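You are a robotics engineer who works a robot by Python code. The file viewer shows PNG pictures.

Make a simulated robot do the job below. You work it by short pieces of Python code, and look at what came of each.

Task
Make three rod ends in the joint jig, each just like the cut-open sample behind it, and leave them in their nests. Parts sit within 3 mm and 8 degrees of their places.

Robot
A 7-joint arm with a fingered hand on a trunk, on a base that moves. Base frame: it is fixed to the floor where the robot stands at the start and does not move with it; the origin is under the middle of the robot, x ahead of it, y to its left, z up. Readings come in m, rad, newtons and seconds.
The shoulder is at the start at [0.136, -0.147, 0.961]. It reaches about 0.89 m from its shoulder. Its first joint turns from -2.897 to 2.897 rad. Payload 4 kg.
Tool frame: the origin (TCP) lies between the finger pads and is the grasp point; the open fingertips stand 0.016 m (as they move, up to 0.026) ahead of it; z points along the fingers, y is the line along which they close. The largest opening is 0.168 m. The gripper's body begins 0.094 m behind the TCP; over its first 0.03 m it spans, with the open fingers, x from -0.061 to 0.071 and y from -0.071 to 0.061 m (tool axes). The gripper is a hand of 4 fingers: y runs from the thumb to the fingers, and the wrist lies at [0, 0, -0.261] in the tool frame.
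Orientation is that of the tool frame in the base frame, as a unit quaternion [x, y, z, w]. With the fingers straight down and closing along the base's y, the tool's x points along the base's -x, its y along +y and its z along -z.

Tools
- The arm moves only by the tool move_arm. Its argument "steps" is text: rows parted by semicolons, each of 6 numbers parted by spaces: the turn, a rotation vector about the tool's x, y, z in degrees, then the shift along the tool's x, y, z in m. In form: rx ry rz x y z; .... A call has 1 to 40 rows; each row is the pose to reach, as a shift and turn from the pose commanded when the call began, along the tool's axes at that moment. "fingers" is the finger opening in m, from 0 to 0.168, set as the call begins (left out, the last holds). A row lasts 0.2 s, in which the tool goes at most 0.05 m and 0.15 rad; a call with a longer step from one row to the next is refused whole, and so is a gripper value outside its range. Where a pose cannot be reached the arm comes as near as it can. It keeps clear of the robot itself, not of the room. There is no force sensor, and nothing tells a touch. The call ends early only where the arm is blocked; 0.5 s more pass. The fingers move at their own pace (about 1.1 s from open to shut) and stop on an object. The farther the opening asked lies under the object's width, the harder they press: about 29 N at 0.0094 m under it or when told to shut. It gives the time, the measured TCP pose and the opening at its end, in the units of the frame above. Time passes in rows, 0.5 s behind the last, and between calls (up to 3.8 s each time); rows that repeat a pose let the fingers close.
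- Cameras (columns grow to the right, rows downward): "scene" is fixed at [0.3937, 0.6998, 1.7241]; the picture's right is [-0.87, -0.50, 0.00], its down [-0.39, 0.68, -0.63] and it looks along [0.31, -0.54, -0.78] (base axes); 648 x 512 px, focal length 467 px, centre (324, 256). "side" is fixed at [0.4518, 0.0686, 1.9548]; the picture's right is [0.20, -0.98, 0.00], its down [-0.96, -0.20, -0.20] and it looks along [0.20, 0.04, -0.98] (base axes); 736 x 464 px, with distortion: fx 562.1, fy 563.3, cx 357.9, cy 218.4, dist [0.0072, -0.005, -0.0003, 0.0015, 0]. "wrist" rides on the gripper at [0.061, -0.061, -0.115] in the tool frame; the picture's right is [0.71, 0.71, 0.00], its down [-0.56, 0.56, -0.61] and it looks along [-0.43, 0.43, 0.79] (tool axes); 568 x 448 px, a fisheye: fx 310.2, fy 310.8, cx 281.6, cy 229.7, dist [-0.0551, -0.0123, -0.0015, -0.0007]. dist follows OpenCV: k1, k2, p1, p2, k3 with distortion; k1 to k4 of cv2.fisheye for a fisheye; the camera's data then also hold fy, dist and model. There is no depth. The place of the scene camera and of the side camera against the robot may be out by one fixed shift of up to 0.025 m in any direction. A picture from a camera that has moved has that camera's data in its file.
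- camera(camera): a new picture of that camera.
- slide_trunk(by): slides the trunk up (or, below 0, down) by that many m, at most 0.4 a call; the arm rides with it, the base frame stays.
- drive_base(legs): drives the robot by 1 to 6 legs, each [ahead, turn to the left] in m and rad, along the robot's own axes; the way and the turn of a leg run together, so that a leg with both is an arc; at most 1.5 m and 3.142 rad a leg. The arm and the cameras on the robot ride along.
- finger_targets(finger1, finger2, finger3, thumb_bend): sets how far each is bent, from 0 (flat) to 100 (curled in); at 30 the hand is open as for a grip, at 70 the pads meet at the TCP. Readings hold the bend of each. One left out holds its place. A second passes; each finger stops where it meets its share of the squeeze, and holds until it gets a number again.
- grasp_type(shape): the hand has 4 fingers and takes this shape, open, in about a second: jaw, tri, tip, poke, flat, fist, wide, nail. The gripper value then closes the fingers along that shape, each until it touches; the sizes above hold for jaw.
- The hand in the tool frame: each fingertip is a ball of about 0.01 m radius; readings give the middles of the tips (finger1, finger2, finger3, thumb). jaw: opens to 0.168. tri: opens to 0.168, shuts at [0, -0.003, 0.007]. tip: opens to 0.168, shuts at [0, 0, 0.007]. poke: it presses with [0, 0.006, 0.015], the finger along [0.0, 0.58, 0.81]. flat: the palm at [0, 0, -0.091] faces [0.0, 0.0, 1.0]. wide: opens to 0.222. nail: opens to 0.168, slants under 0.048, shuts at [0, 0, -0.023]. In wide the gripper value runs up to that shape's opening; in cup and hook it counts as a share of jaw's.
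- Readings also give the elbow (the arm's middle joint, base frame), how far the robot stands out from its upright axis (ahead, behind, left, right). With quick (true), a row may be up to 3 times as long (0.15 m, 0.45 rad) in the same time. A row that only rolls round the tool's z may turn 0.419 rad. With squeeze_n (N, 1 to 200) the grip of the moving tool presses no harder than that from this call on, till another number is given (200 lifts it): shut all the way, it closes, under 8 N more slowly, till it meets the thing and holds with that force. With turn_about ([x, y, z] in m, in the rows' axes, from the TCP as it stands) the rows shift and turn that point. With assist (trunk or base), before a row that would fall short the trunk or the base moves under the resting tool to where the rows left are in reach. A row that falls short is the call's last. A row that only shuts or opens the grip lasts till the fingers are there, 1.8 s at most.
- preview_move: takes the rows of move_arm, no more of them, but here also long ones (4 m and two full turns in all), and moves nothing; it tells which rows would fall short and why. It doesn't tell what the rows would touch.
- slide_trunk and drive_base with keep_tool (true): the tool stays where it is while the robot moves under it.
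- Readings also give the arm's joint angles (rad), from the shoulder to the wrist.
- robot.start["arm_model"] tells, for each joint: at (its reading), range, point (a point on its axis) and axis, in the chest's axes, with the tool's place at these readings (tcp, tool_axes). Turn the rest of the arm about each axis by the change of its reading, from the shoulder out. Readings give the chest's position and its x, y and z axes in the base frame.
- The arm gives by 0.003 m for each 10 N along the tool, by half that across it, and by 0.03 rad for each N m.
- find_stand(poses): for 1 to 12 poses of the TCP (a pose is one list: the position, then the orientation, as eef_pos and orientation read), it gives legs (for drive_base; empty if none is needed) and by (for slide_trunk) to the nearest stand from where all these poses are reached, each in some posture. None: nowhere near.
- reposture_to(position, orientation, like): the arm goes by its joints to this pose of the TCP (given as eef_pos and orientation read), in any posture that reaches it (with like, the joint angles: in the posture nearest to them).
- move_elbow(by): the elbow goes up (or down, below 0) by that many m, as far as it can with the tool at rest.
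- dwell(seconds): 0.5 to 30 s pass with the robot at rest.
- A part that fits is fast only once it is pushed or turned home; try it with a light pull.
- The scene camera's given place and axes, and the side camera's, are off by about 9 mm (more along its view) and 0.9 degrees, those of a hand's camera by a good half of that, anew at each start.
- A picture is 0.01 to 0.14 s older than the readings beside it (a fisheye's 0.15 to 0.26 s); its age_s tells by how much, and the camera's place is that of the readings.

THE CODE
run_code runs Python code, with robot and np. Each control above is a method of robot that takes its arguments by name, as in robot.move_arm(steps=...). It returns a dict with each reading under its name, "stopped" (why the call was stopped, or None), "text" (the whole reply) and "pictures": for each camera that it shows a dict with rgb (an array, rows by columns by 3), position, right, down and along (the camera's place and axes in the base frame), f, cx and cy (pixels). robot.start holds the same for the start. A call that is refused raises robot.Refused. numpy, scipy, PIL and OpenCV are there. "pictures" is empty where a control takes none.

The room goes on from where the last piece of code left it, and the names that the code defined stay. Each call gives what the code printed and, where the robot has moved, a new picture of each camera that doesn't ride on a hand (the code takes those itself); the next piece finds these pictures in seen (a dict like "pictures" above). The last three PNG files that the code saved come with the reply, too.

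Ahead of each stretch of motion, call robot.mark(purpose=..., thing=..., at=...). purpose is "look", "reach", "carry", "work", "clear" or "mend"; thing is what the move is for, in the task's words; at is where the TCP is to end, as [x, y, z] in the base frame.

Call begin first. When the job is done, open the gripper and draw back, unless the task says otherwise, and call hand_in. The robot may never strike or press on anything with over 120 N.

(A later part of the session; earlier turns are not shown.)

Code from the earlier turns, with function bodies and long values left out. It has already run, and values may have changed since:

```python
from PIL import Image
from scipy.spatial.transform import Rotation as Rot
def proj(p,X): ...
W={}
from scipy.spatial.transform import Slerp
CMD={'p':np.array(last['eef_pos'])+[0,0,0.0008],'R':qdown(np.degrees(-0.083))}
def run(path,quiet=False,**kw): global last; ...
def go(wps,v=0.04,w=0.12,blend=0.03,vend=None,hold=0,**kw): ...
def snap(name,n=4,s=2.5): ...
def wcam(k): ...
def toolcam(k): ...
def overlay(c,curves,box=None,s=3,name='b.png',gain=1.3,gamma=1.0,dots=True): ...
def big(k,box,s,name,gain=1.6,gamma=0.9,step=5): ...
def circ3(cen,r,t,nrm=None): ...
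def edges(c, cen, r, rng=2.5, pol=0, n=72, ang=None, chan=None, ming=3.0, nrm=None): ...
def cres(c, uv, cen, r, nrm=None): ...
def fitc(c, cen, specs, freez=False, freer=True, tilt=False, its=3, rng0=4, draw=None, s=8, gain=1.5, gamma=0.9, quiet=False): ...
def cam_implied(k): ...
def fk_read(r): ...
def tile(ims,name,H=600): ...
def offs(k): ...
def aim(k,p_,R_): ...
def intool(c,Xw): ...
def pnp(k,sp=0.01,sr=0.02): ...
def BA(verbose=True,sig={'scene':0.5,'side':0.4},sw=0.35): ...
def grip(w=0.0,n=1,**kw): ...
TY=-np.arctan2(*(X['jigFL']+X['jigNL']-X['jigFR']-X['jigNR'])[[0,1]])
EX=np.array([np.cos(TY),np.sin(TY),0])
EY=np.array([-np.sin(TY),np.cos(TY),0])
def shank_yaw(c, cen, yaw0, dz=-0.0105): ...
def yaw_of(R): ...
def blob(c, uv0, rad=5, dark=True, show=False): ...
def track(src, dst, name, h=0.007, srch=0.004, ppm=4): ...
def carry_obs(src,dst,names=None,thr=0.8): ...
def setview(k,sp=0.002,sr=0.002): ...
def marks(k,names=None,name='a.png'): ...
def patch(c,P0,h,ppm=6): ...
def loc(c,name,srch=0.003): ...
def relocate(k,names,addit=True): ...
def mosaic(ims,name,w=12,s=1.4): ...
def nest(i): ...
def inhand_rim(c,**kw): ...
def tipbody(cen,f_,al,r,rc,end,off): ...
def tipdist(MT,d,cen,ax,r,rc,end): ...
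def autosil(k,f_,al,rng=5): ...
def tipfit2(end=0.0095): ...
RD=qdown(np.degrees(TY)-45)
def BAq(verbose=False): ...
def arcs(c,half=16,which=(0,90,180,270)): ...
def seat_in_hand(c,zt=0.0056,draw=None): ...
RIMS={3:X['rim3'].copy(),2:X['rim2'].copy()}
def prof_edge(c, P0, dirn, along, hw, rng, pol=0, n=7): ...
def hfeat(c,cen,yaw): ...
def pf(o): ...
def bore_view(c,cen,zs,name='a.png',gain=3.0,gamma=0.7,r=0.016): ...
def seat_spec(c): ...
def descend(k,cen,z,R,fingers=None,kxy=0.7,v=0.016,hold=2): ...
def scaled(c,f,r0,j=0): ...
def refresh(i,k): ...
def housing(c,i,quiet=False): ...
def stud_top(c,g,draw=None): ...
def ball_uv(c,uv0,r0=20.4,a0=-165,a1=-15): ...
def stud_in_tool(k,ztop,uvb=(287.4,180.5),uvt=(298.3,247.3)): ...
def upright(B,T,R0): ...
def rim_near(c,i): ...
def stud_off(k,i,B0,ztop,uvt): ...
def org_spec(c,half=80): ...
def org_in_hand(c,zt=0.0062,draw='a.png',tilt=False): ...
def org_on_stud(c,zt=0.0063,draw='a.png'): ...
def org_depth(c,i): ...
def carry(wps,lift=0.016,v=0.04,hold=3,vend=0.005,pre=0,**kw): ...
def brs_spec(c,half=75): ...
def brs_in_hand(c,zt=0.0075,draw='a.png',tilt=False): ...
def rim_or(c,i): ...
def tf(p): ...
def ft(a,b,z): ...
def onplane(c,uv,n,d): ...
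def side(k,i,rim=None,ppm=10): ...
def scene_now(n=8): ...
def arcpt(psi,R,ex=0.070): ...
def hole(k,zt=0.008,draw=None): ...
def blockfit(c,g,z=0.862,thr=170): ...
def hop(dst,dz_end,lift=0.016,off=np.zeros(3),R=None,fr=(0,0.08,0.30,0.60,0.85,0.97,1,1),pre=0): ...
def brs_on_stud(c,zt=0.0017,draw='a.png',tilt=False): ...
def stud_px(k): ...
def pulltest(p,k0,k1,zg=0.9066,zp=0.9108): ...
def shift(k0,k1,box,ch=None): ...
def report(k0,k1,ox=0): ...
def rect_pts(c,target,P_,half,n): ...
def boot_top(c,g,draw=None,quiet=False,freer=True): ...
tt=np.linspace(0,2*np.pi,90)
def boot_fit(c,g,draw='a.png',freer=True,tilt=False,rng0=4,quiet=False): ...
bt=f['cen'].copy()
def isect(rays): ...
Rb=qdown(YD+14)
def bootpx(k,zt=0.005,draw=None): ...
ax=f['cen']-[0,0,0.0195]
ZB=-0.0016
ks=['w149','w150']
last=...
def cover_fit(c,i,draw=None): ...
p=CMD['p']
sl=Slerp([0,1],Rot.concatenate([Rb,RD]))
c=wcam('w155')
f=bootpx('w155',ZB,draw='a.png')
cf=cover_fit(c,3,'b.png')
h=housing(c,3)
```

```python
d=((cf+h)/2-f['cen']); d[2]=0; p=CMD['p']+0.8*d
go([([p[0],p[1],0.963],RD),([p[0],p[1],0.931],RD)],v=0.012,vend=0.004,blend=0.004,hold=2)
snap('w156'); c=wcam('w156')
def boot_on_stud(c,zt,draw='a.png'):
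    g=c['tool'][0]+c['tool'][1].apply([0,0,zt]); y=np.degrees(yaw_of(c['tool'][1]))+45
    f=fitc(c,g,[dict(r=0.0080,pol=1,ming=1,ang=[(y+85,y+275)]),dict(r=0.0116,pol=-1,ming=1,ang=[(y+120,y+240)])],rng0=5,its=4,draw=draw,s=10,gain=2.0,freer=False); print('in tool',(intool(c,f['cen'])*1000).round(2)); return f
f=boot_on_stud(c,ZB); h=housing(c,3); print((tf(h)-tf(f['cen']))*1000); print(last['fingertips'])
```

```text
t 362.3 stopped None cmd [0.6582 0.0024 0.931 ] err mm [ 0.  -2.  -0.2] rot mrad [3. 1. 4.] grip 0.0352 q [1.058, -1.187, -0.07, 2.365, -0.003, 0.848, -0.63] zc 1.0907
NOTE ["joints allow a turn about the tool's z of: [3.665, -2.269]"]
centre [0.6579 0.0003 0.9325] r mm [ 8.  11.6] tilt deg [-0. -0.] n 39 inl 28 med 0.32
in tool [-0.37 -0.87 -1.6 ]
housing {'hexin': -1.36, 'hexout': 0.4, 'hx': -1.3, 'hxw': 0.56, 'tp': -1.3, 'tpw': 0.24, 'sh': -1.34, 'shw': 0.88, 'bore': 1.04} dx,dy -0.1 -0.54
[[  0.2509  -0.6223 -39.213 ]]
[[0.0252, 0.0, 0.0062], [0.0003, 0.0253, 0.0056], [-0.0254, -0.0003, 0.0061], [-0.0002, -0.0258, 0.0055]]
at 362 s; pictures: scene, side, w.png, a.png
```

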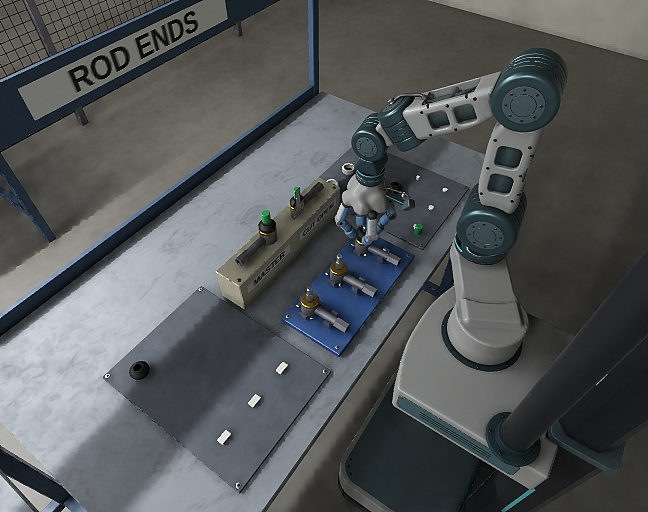

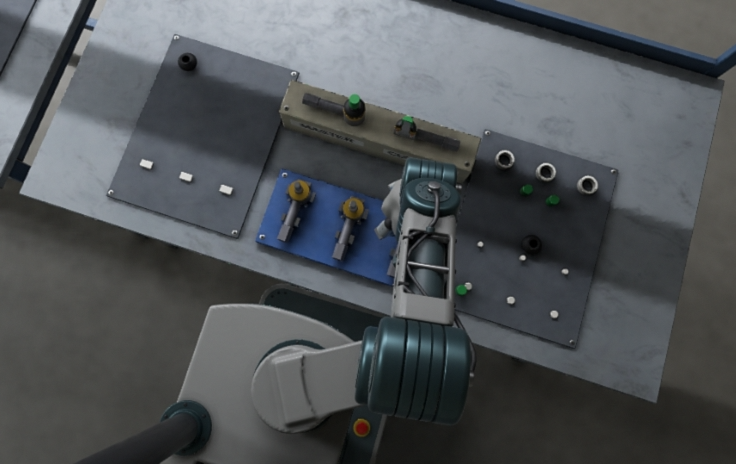

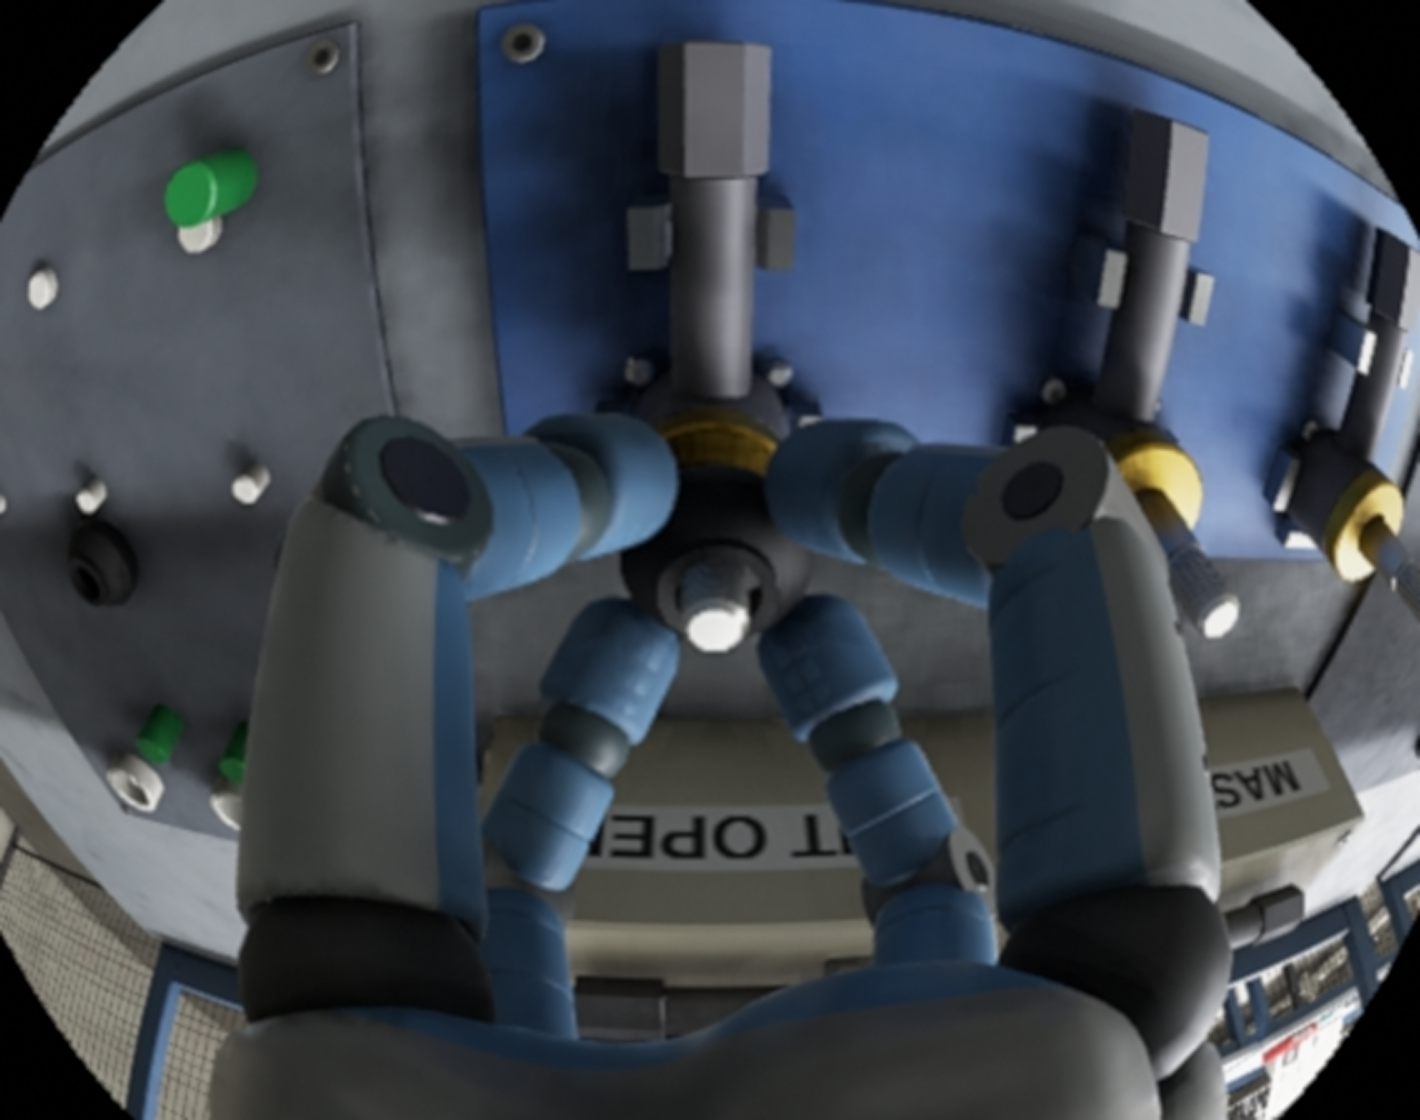

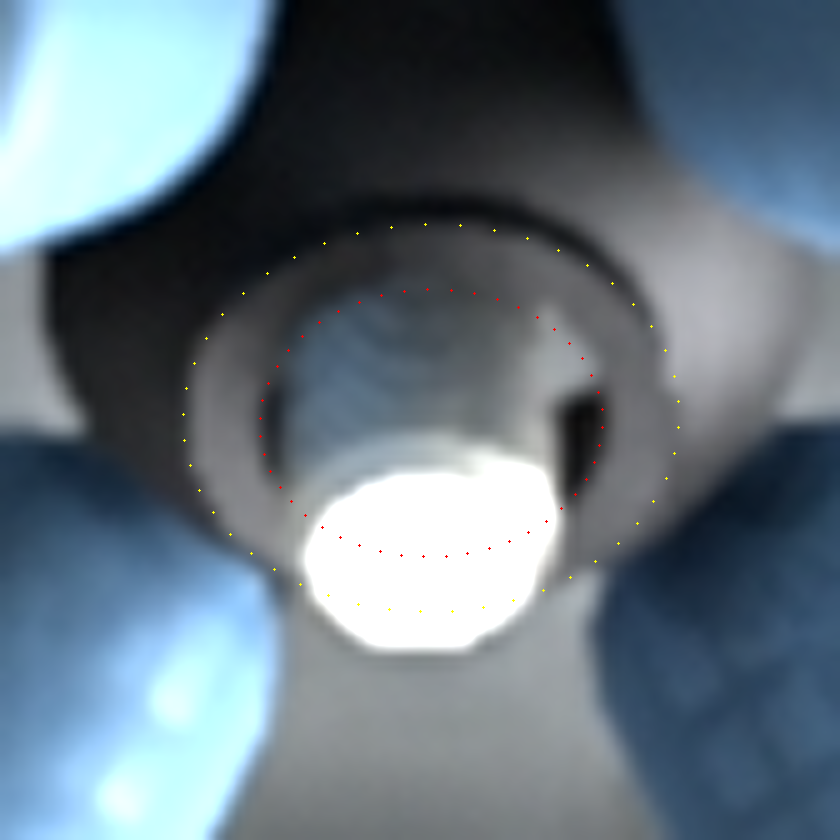

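```python
robot.mark(purpose="work",thing="boot",at=[RIMS[3][0],RIMS[3][1],0.9193])
d=h-f['cen']; d[2]=0; p=CMD['p']+0.8*d
path=[(np.r_[p[:2],z],RD) for z in(0.927,0.923,0.920,0.9175,0.915,0.9135,0.9135,0.9135)]
r=run(path,fingers=0.0,squeeze_n=14); print(r['fingertips'])
snap('w157'); c=wcam('w157'); f=boot_on_stud(c,ZB); h=housing(c,3); print((tf(h)-tf(f['cen']))*1000,offs('w157')[0],c['tool'][0])
Image.fromarray(np.hstack([big(k,(245,140,335,300),8,None,gain=2.5,gamma=0.7,step=10) for k in('w156','w157')])).save('b.png')
```

```text
t 364.1 stopped None cmd [0.6583 0.0019 0.9135] err mm [-0.1  0.8 10.5] rot mrad [ 0. -4.  2.] grip 0.034 q [1.051, -1.185, -0.051, 2.381, -0.002, 0.81, -0.628] zc 1.0903
NOTE ["joints allow a turn about the tool's z of: [3.665, -2.269]"]
[[0.0199, -0.0001, 0.0042], [0.0, 0.0199, 0.004], [-0.0216, -0.0007, 0.0043], [-0.0002, -0.0228, 0.005]]
centre [0.6591 0.0022 0.9258] r mm [ 8.  11.6] tilt deg [-0.  0.] n 29 inl 14 med 0.50
in tool [-1.1   0.57 -1.6 ]
housing {'hexin': -1.04, 'hexout': 0.36, 'hx': -0.66, 'hxw': 0.64, 'tp': -0.68, 'tpw': 0.36, 'sh': -0.48, 'shw': 0.52, 'bore': 2.32} dx,dy 0.04 0.27
[[ -0.6624  -1.786  -32.477 ]] [-0.0003  0.0008  0.0107] [0.658  0.0027 0.9242]
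at 364 s; pictures: scene, side, w.png, a.png, b.png
```

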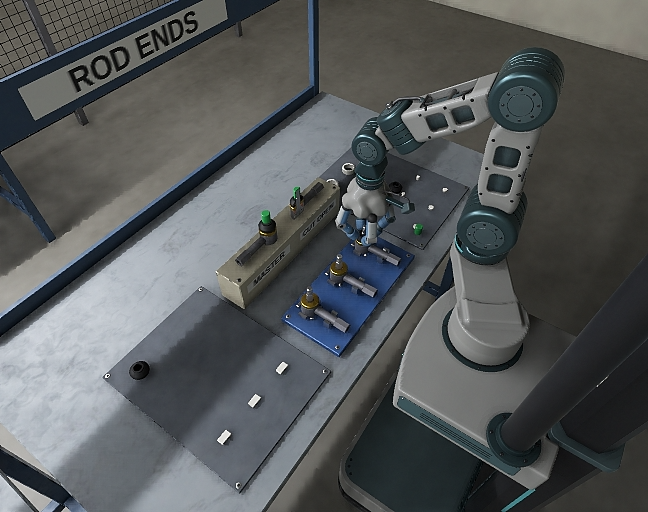

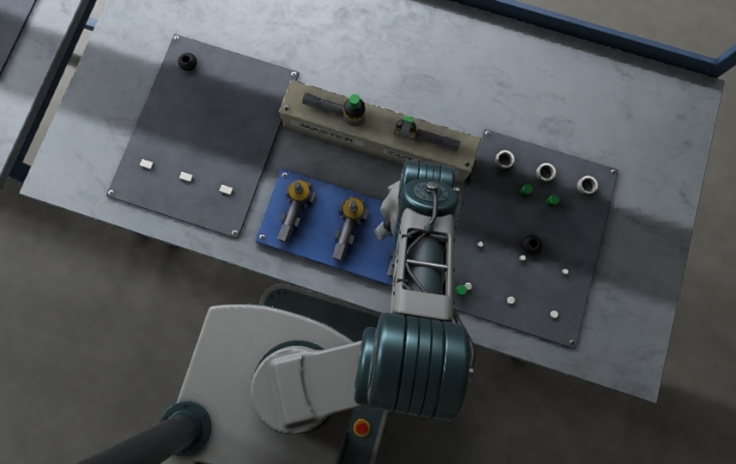

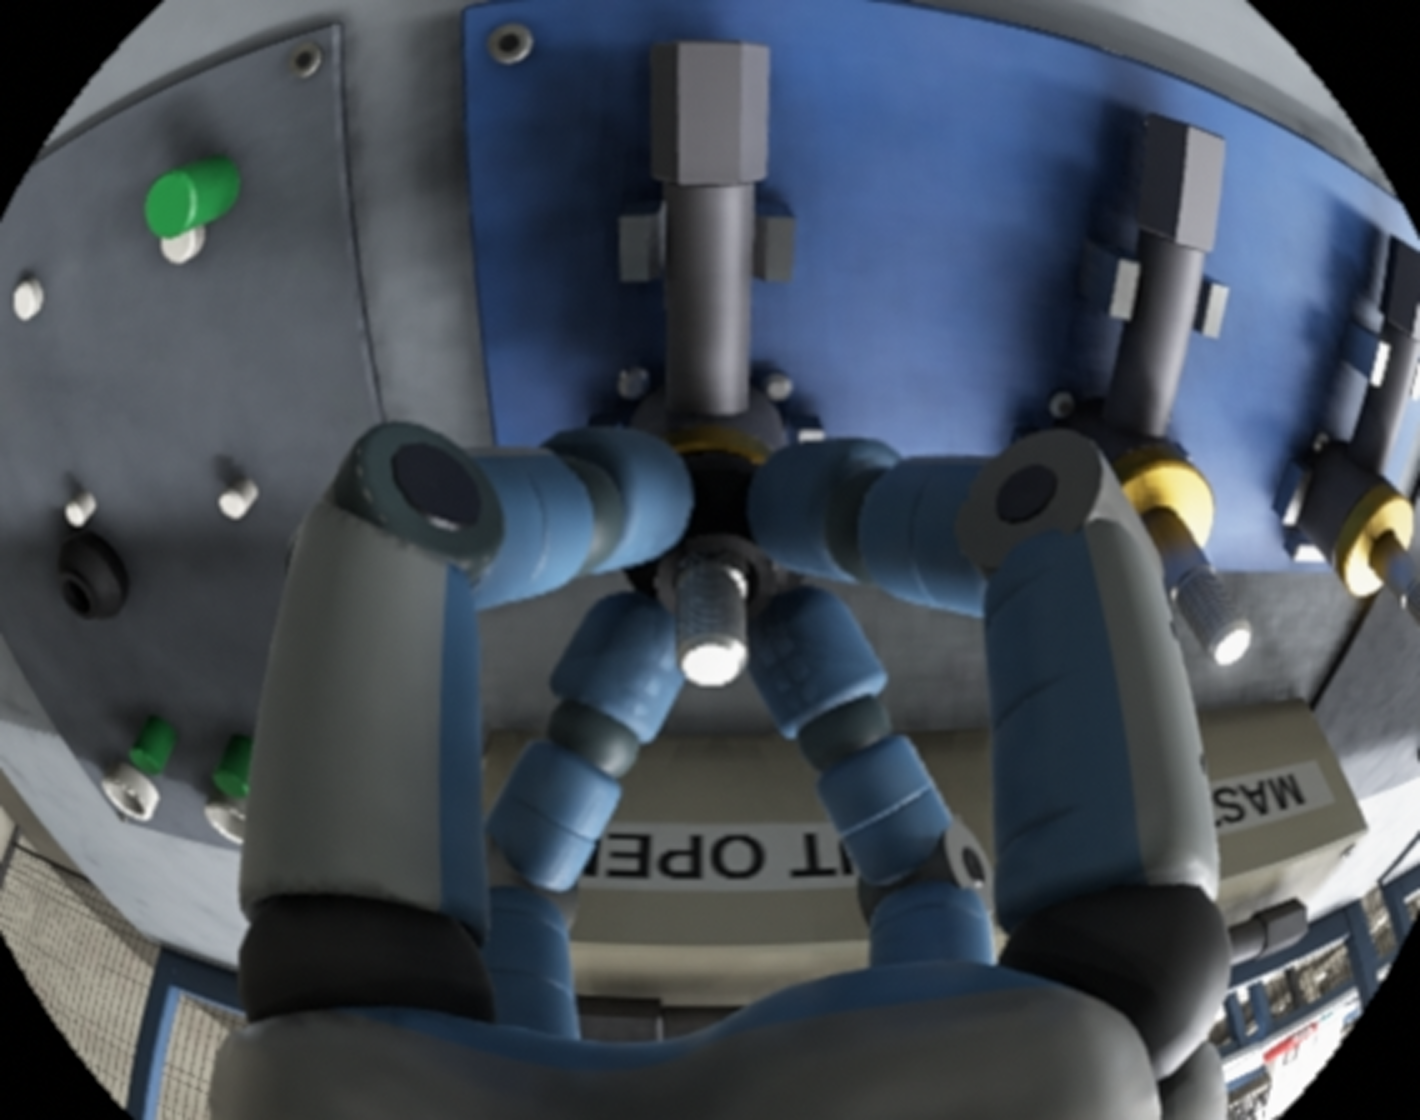

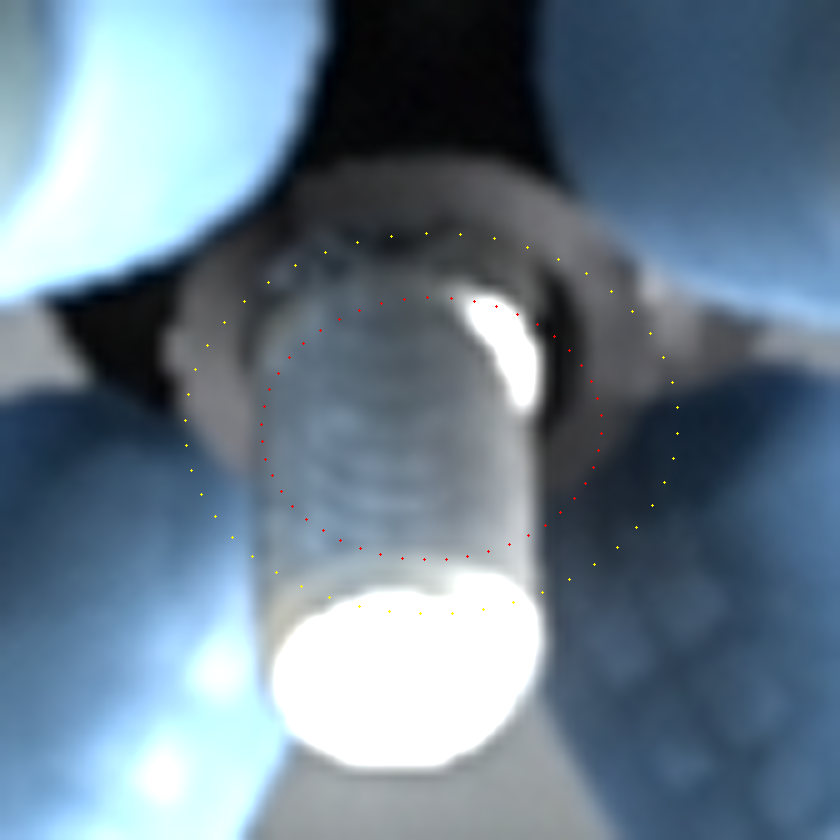

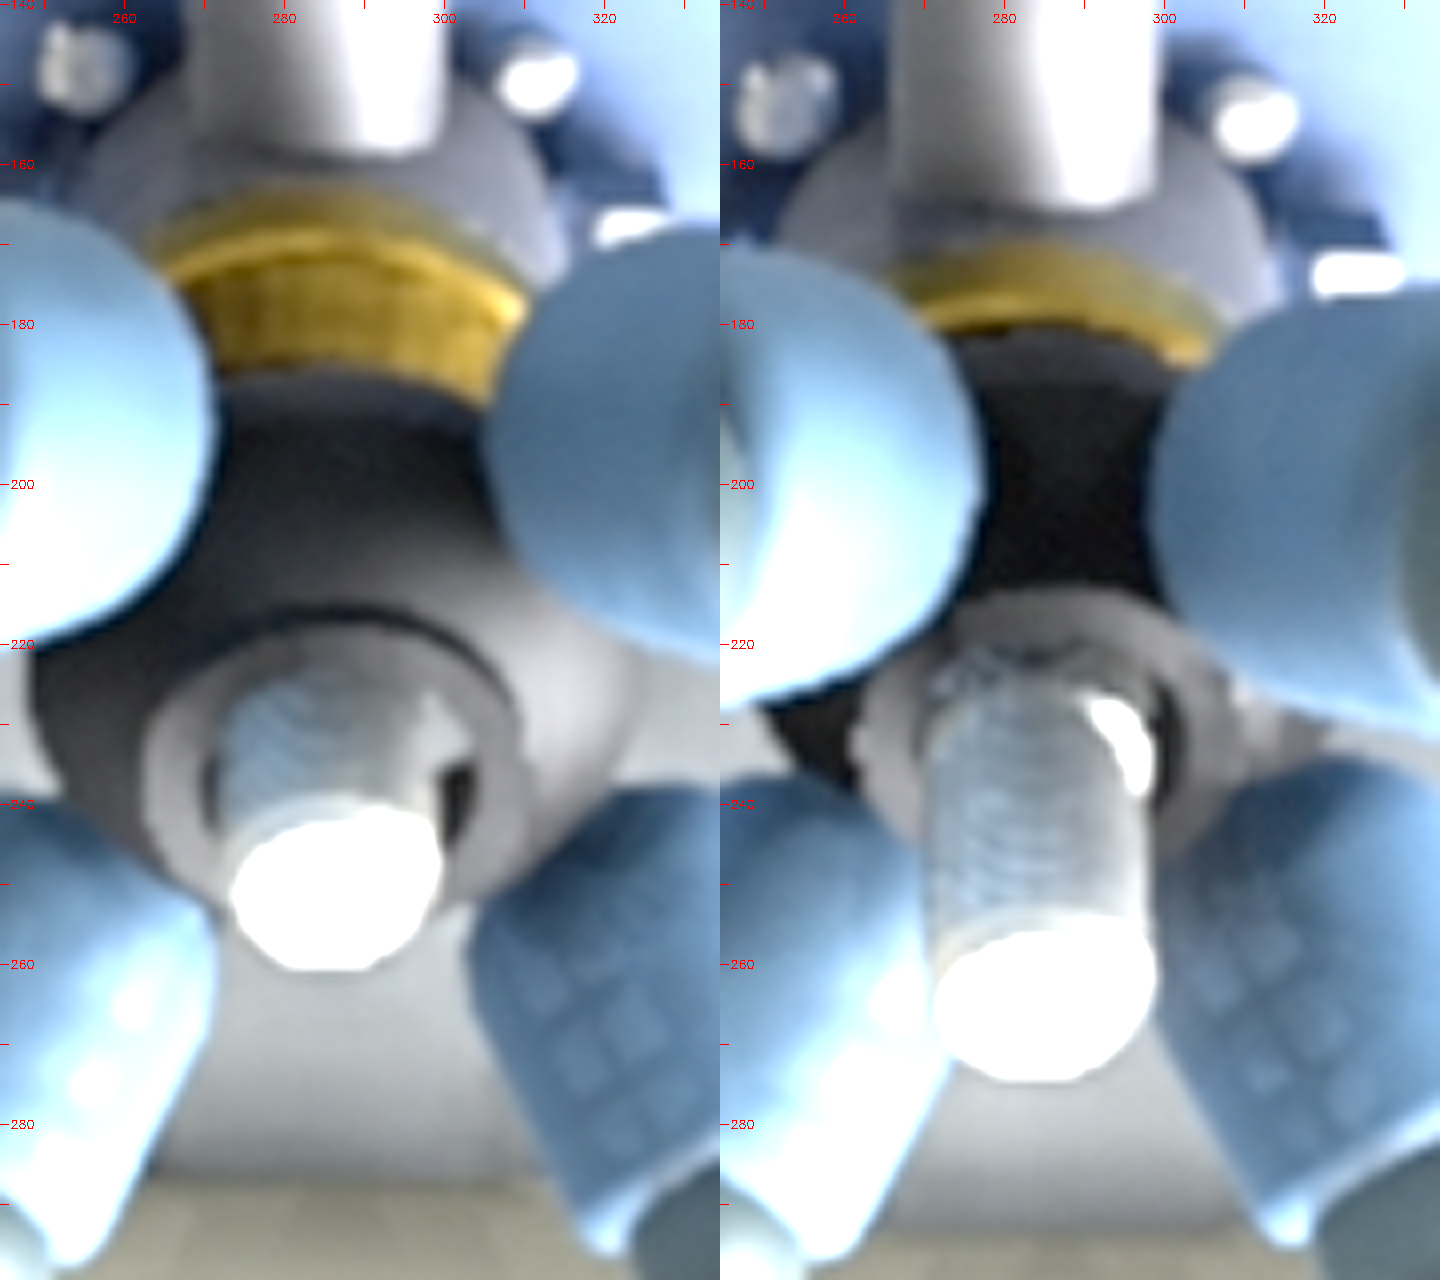

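```python
p=p+np.array([0.0,-0.0008,0])
r=run([(np.r_[p[:2],z],RD) for z in(0.9185,0.921,0.9205,0.9185,0.9178,0.9178)],fingers=0.048,squeeze_n=7)
snap('w158'); c=wcam('w158'); zt=c['tool'][0][2]-0.9208; f=boot_on_stud(c,zt,draw=None); h=housing(c,3); print((tf(h)-tf(f['cen']))*1000,offs('w158')[0])
ax=np.r_[h[:2],0.9013]
overlay(c,[proj(c,circ3(ax+[0,0,z_/1000],r_/1000,tt)) for r_,z_ in((11.5,19.5),(19.3,9.5),(17.5,0),(20,-8))],box=(230,160,350,280),s=10,name='b.png',gain=3,gamma=0.7)
r=grip(0,n=3,squeeze_n=7); snap('w159')
r=run([(np.r_[p[:2],z],RD) for z in(0.9205,0.9232,0.9232,0.9232)]); print(r['fingertips']); snap('w160')
Image.fromarray(np.hstack([big(k,(245,140,335,300),6,None,gain=2.5,gamma=0.7,step=10) for k in('w158','w159','w160')])).save('a.png')
```

```text
t 365.4 stopped None cmd [0.6583 0.0011 0.9178] err mm [0.5 0.2 1.3] rot mrad [2. 4. 6.] grip 0.0476 q [1.051, -1.178, -0.04, 2.384, -0.003, 0.799, -0.632] zc 1.0903
NOTE ["joints allow a turn about the tool's z of: [3.665, -2.269]"]
centre [0.6584 0.001  0.9208] r mm [ 8.  11.6] tilt deg [-0.  0.] n 46 inl 35 med 0.21
in tool [ 0.29 -0.56 -1.74]
housing {'hexin': -0.28, 'hexout': 1.44, 'hx': -1.34, 'hxw': 0.48, 'tp': -1.38, 'tpw': 0.24, 'sh': -1.18, 'shw': 0.56, 'bore': 2.88} dx,dy 0.96 -0.43
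[[  0.901   -1.2793 -27.5   ]] [0.0006 0.0001 0.0013]
t 366.6 stopped None cmd [0.6583 0.0011 0.9178] err mm [0.4 0.1 1. ] rot mrad [1. 2. 6.] grip 0.0338 q [1.051, -1.18, -0.04, 2.386, -0.003, 0.798, -0.632] zc 1.0904
NOTE ["joints allow a turn about the tool's z of: [3.665, -2.269]"]
tips [[0.027, 0.0003, 0.0065], [-0.0002, 0.027, 0.0055], [-0.0262, -0.0001, 0.0064], [0.0008, -0.0263, 0.0062]] [62.0, 62.0, 62.0, 62.0]
t 367.5 stopped None cmd [0.6583 0.0011 0.9232] err mm [ 1.6 -0.2  1.2] rot mrad [2. 4. 6.] grip 0.0337 q [1.051, -1.18, -0.056, 2.379, -0.003, 0.82, -0.632] zc 1.0903
NOTE ["joints allow a turn about the tool's z of: [3.665, -2.269]"]
[[0.027, 0.0003, 0.0065], [-0.0002, 0.027, 0.0055], [-0.0262, -0.0001, 0.0064], [0.0002, -0.0268, 0.0073]]
at 368 s; pictures: scene, side, b.png, w.png, a.png
```

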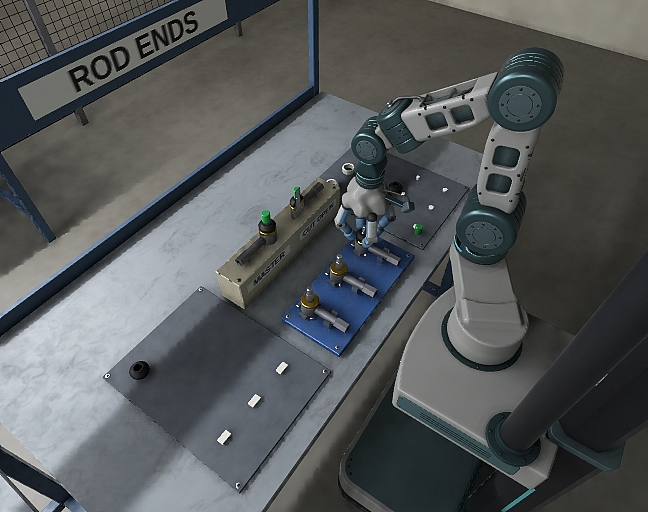

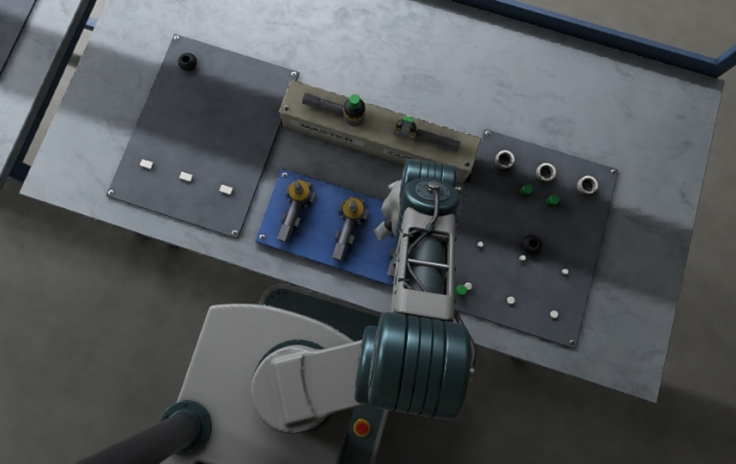

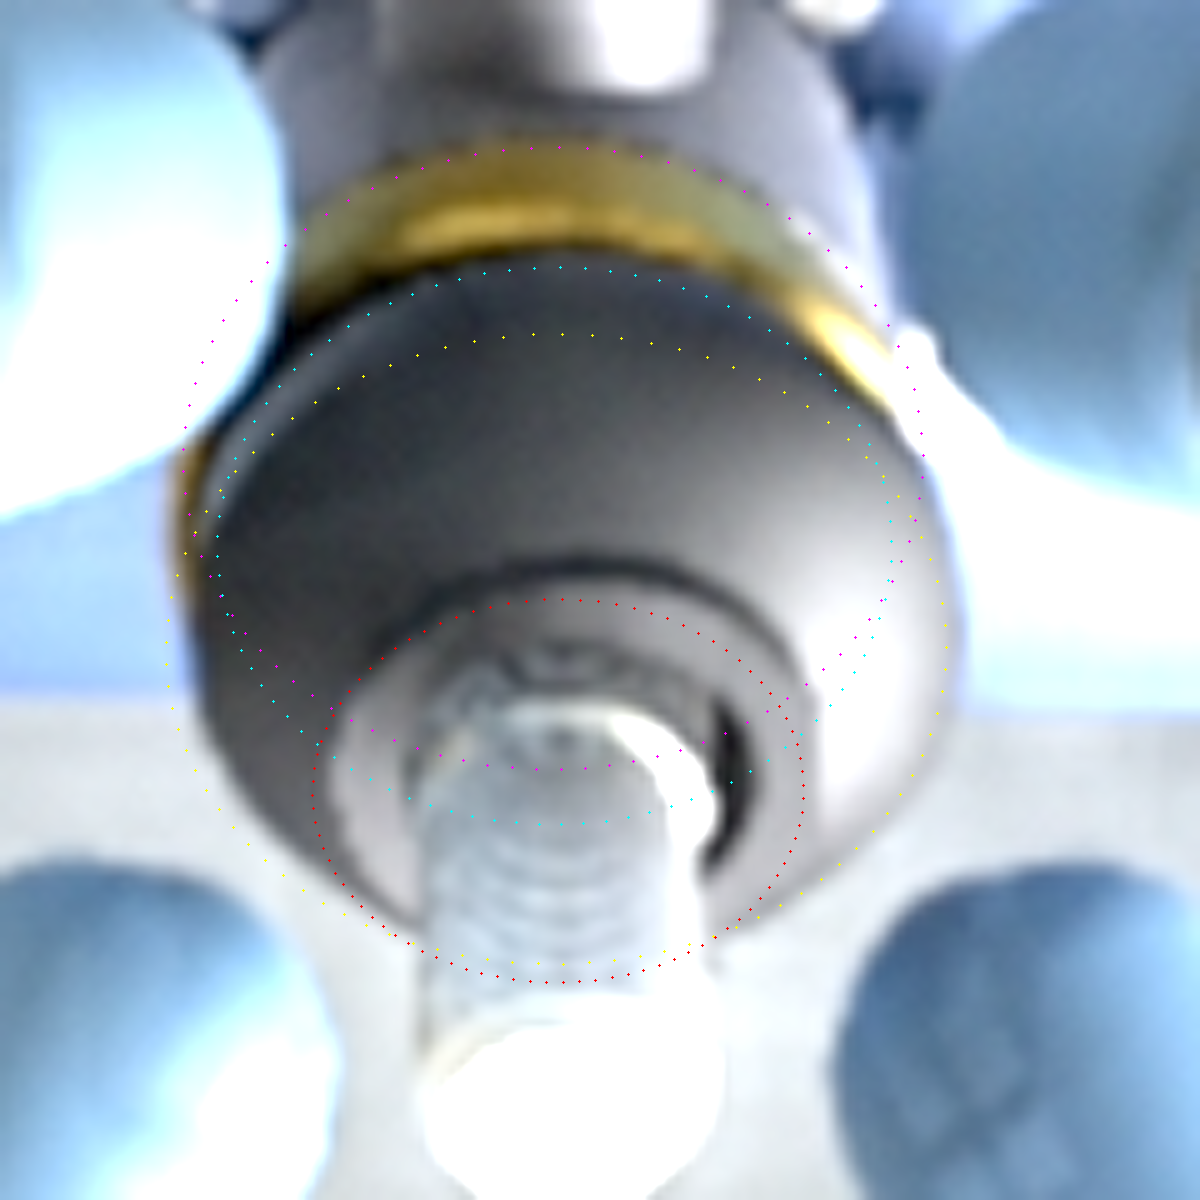

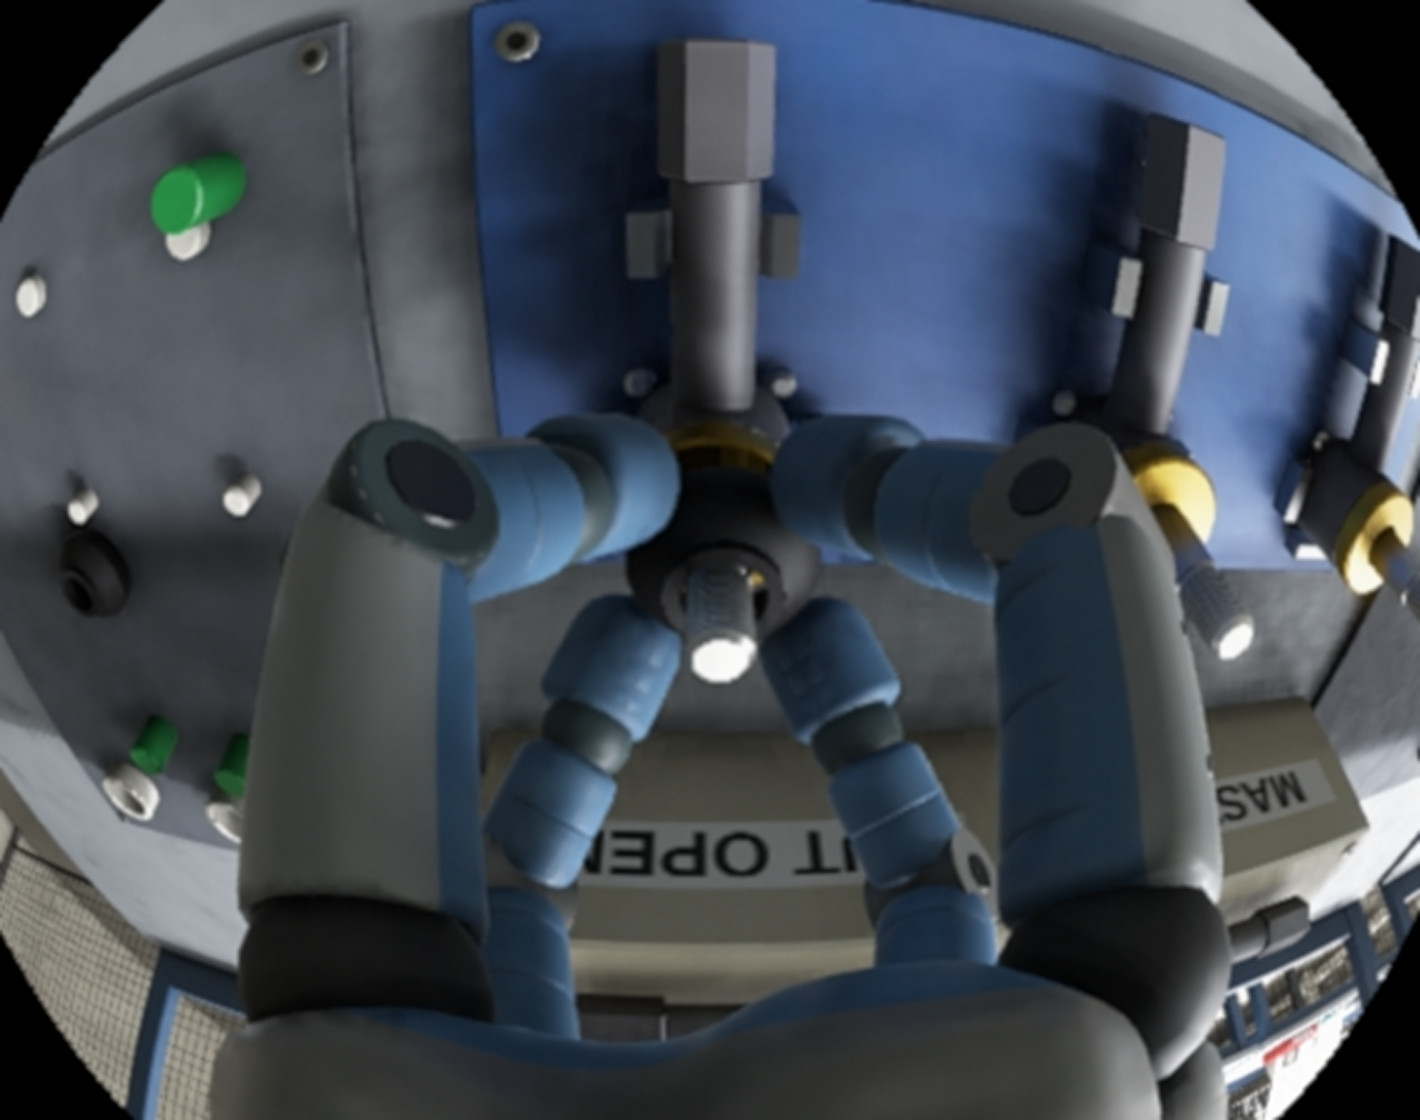

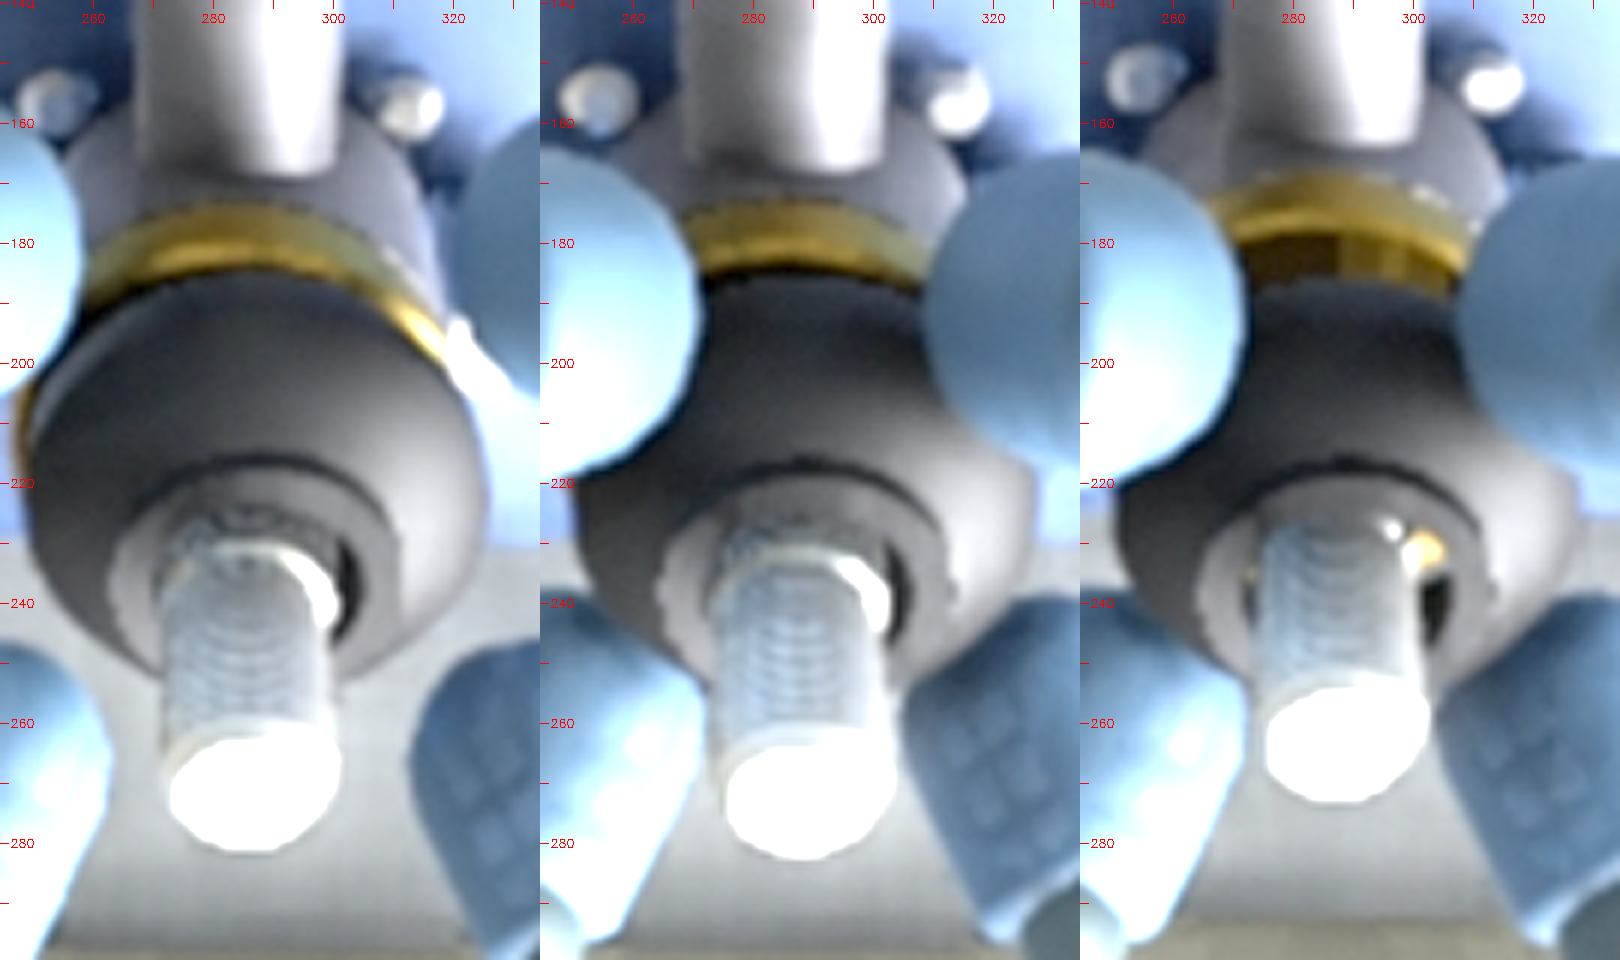

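```python
def cover_near(c,i,draw=None):
    y=np.degrees(TY)+180
    f=fitc(c,RIMS[i]+[0,0,0.008],[dict(r=0.0200,dz=-0.008,pol=-1,chan=(.5,.5,-1),ang=[(y-32,y+32)])],rng0=3,freer=False,draw=draw,gain=1.5,quiet=True); return f['cen']
for k,zt in(('w156',ZB),('w158',None),('w159',None),('w160',None)):
    c=wcam(k)
    if zt is None: zt=wcam('w159' if k=='w160' else k)['tool'][0][2]-0.9208
    f=boot_on_stud(c,zt,draw=None); h=housing(c,3,quiet=True); st=stud_top(c,np.r_[h[:2],0.9433]); cn=cover_near(c,3)
    print(k,'housing-boot',((tf(h)-tf(f['cen']))[0,:2]*1000).round(2),'stud-boot',((tf(st)-tf(f['cen']))[0,:2]*1000).round(2),'cover-boot',((tf(cn)-tf(f['cen']))[0,:2]*1000).round(2),'cmd',W[k]['cmd'][0],'offs',offs(k)[0])
for k in('w141','w143'):
    c=wcam(k); h=housing(c,3,quiet=True); f=brs_on_stud(c,zt=c['tool'][0][2]-0.9013,draw=None); print(k,((tf(h)-tf(f['cen']))[0,:2]*1000).round(2))
```

```text
centre [0.6579 0.0003 0.9325] r mm [ 8.  11.6] tilt deg [-0. -0.] n 39 inl 28 med 0.32
in tool [-0.37 -0.87 -1.6 ]
centre [ 0.6565 -0.0006  0.9425] r mm [5.8] tilt deg [ 0. -0.] n 27 inl 20 med 0.28
stud top in tool [ -0.2  -2.6 -11.6]
w156 housing-boot [ 0.25 -0.62] stud-boot [-1.3  -1.09] cover-boot [-0.23 -1.04] cmd [0.6582 0.0024 0.931 ] offs [ 0.0001 -0.0013 -0.0001]
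centre [0.6584 0.001  0.9208] r mm [ 8.  11.6] tilt deg [-0.  0.] n 46 inl 35 med 0.21
in tool [ 0.29 -0.56 -1.74]
centre [0.6582 0.0004 0.9425] r mm [5.8] tilt deg [-0. -0.] n 28 inl 20 med 0.20
stud top in tool [ -0.1  -1.1 -23.4]
w158 housing-boot [ 0.9  -1.28] stud-boot [-0.05 -0.67] cover-boot [ 0.5  -1.83] cmd [0.6583 0.0011 0.9178] offs [0.0006 0.0001 0.0013]
centre [0.6588 0.0015 0.9208] r mm [ 8.  11.6] tilt deg [0. 0.] n 54 inl 38 med 0.27
in tool [ 0.45  0.24 -2.05]
centre [ 0.6585 -0.      0.9425] r mm [5.8] tilt deg [ 0. -0.] n 29 inl 20 med 0.20
stud top in tool [ -0.5  -1.  -23.7]
w159 housing-boot [-0.12 -1.61] stud-boot [-0.12 -1.6 ] cover-boot [-0.48 -2.07] cmd [0.6583 0.0011 0.9178] offs [ 0.0006 -0.0001  0.001 ]
centre [0.6598 0.0014 0.9266] r mm [ 8.  11.6] tilt deg [ 0. -0.] n 41 inl 27 med 0.31
in tool [ 0.32  0.29 -2.05]
centre [ 0.6596 -0.0005  0.9425] r mm [5.8] tilt deg [0. 0.] n 30 inl 22 med 0.19
stud top in tool [ -0.9  -1.  -17.9]
w160 housing-boot [-0.11 -1.55] stud-boot [ 0.03 -1.84] cover-boot [-0.33 -1.94] cmd [0.6583 0.0011 0.9232] offs [ 0.0015 -0.0002  0.0014]
centre [ 0.6569 -0.0004  0.9013] r mm [19.8   8.25] tilt deg [ 0. -0.] n 52 inl 46 med 0.09
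in tool [-0.23 -0.83  5.05]
w141 [0.38 0.35]
centre [ 0.6586 -0.0011  0.9013] r mm [19.8   8.25] tilt deg [ 0. -0.] n 52 inl 49 med 0.10
in tool [ 1.21  1.66 67.71]
w143 [0.66 0.27]
at 368 s; pictures: none, as the robot has not moved
```

```python
robot.mark(purpose="mend",thing="boot",at=[RIMS[3][0],RIMS[3][1],0.9185])
ZB3=-0.0018
def boot_off(k,i,zt,draw=None):
    c=wcam(k); f=boot_on_stud(c,zt,draw=draw); h=housing(c,i,quiet=True); st=stud_top(c,np.r_[h[:2],0.9433]); cn=cover_near(c,i)
    D=np.array([(tf(q)-tf(f['cen']))[0,:2] for q in(h,st,cn)]); print(k,'housing/stud/cover - boot',(D*1000).round(2).tolist(),'offs',offs(k)[0]); return D
p=p-0.0018*EY-0.0002*EX
r=run([(np.r_[p[:2],z],RD) for z in(0.927,0.9285,0.9265,0.924,0.924,0.924)])
snap('w161'); D=boot_off('w161',3,ZB3,'a.png')
```

```text
t 368.8 stopped None cmd [ 0.6579 -0.0007  0.924 ] err mm [ 0.5 -0.3  0.2] rot mrad [2. 4. 6.] grip 0.0337 q [1.054, -1.176, -0.059, 2.381, -0.003, 0.822, -0.639] zc 1.0903
NOTE ["joints allow a turn about the tool's z of: [3.665, -2.269]"]
centre [ 0.6579 -0.0004  0.9264] r mm [ 8.  11.6] tilt deg [0. 0.] n 51 inl 32 med 0.31
in tool [ 0.41  0.41 -1.8 ]
centre [0.658  0.0004 0.9425] r mm [5.8] tilt deg [-0. -0.] n 31 inl 19 med 0.34
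stud top in tool [  1.    1.  -17.9]
w161 housing/stud/cover - boot [[0.5, 0.18], [0.01, 0.8], [0.42, -0.03]] offs [-0.0001 -0.0003  0.0006]
at 369 s; pictures: scene, side, w.png, a.png
```

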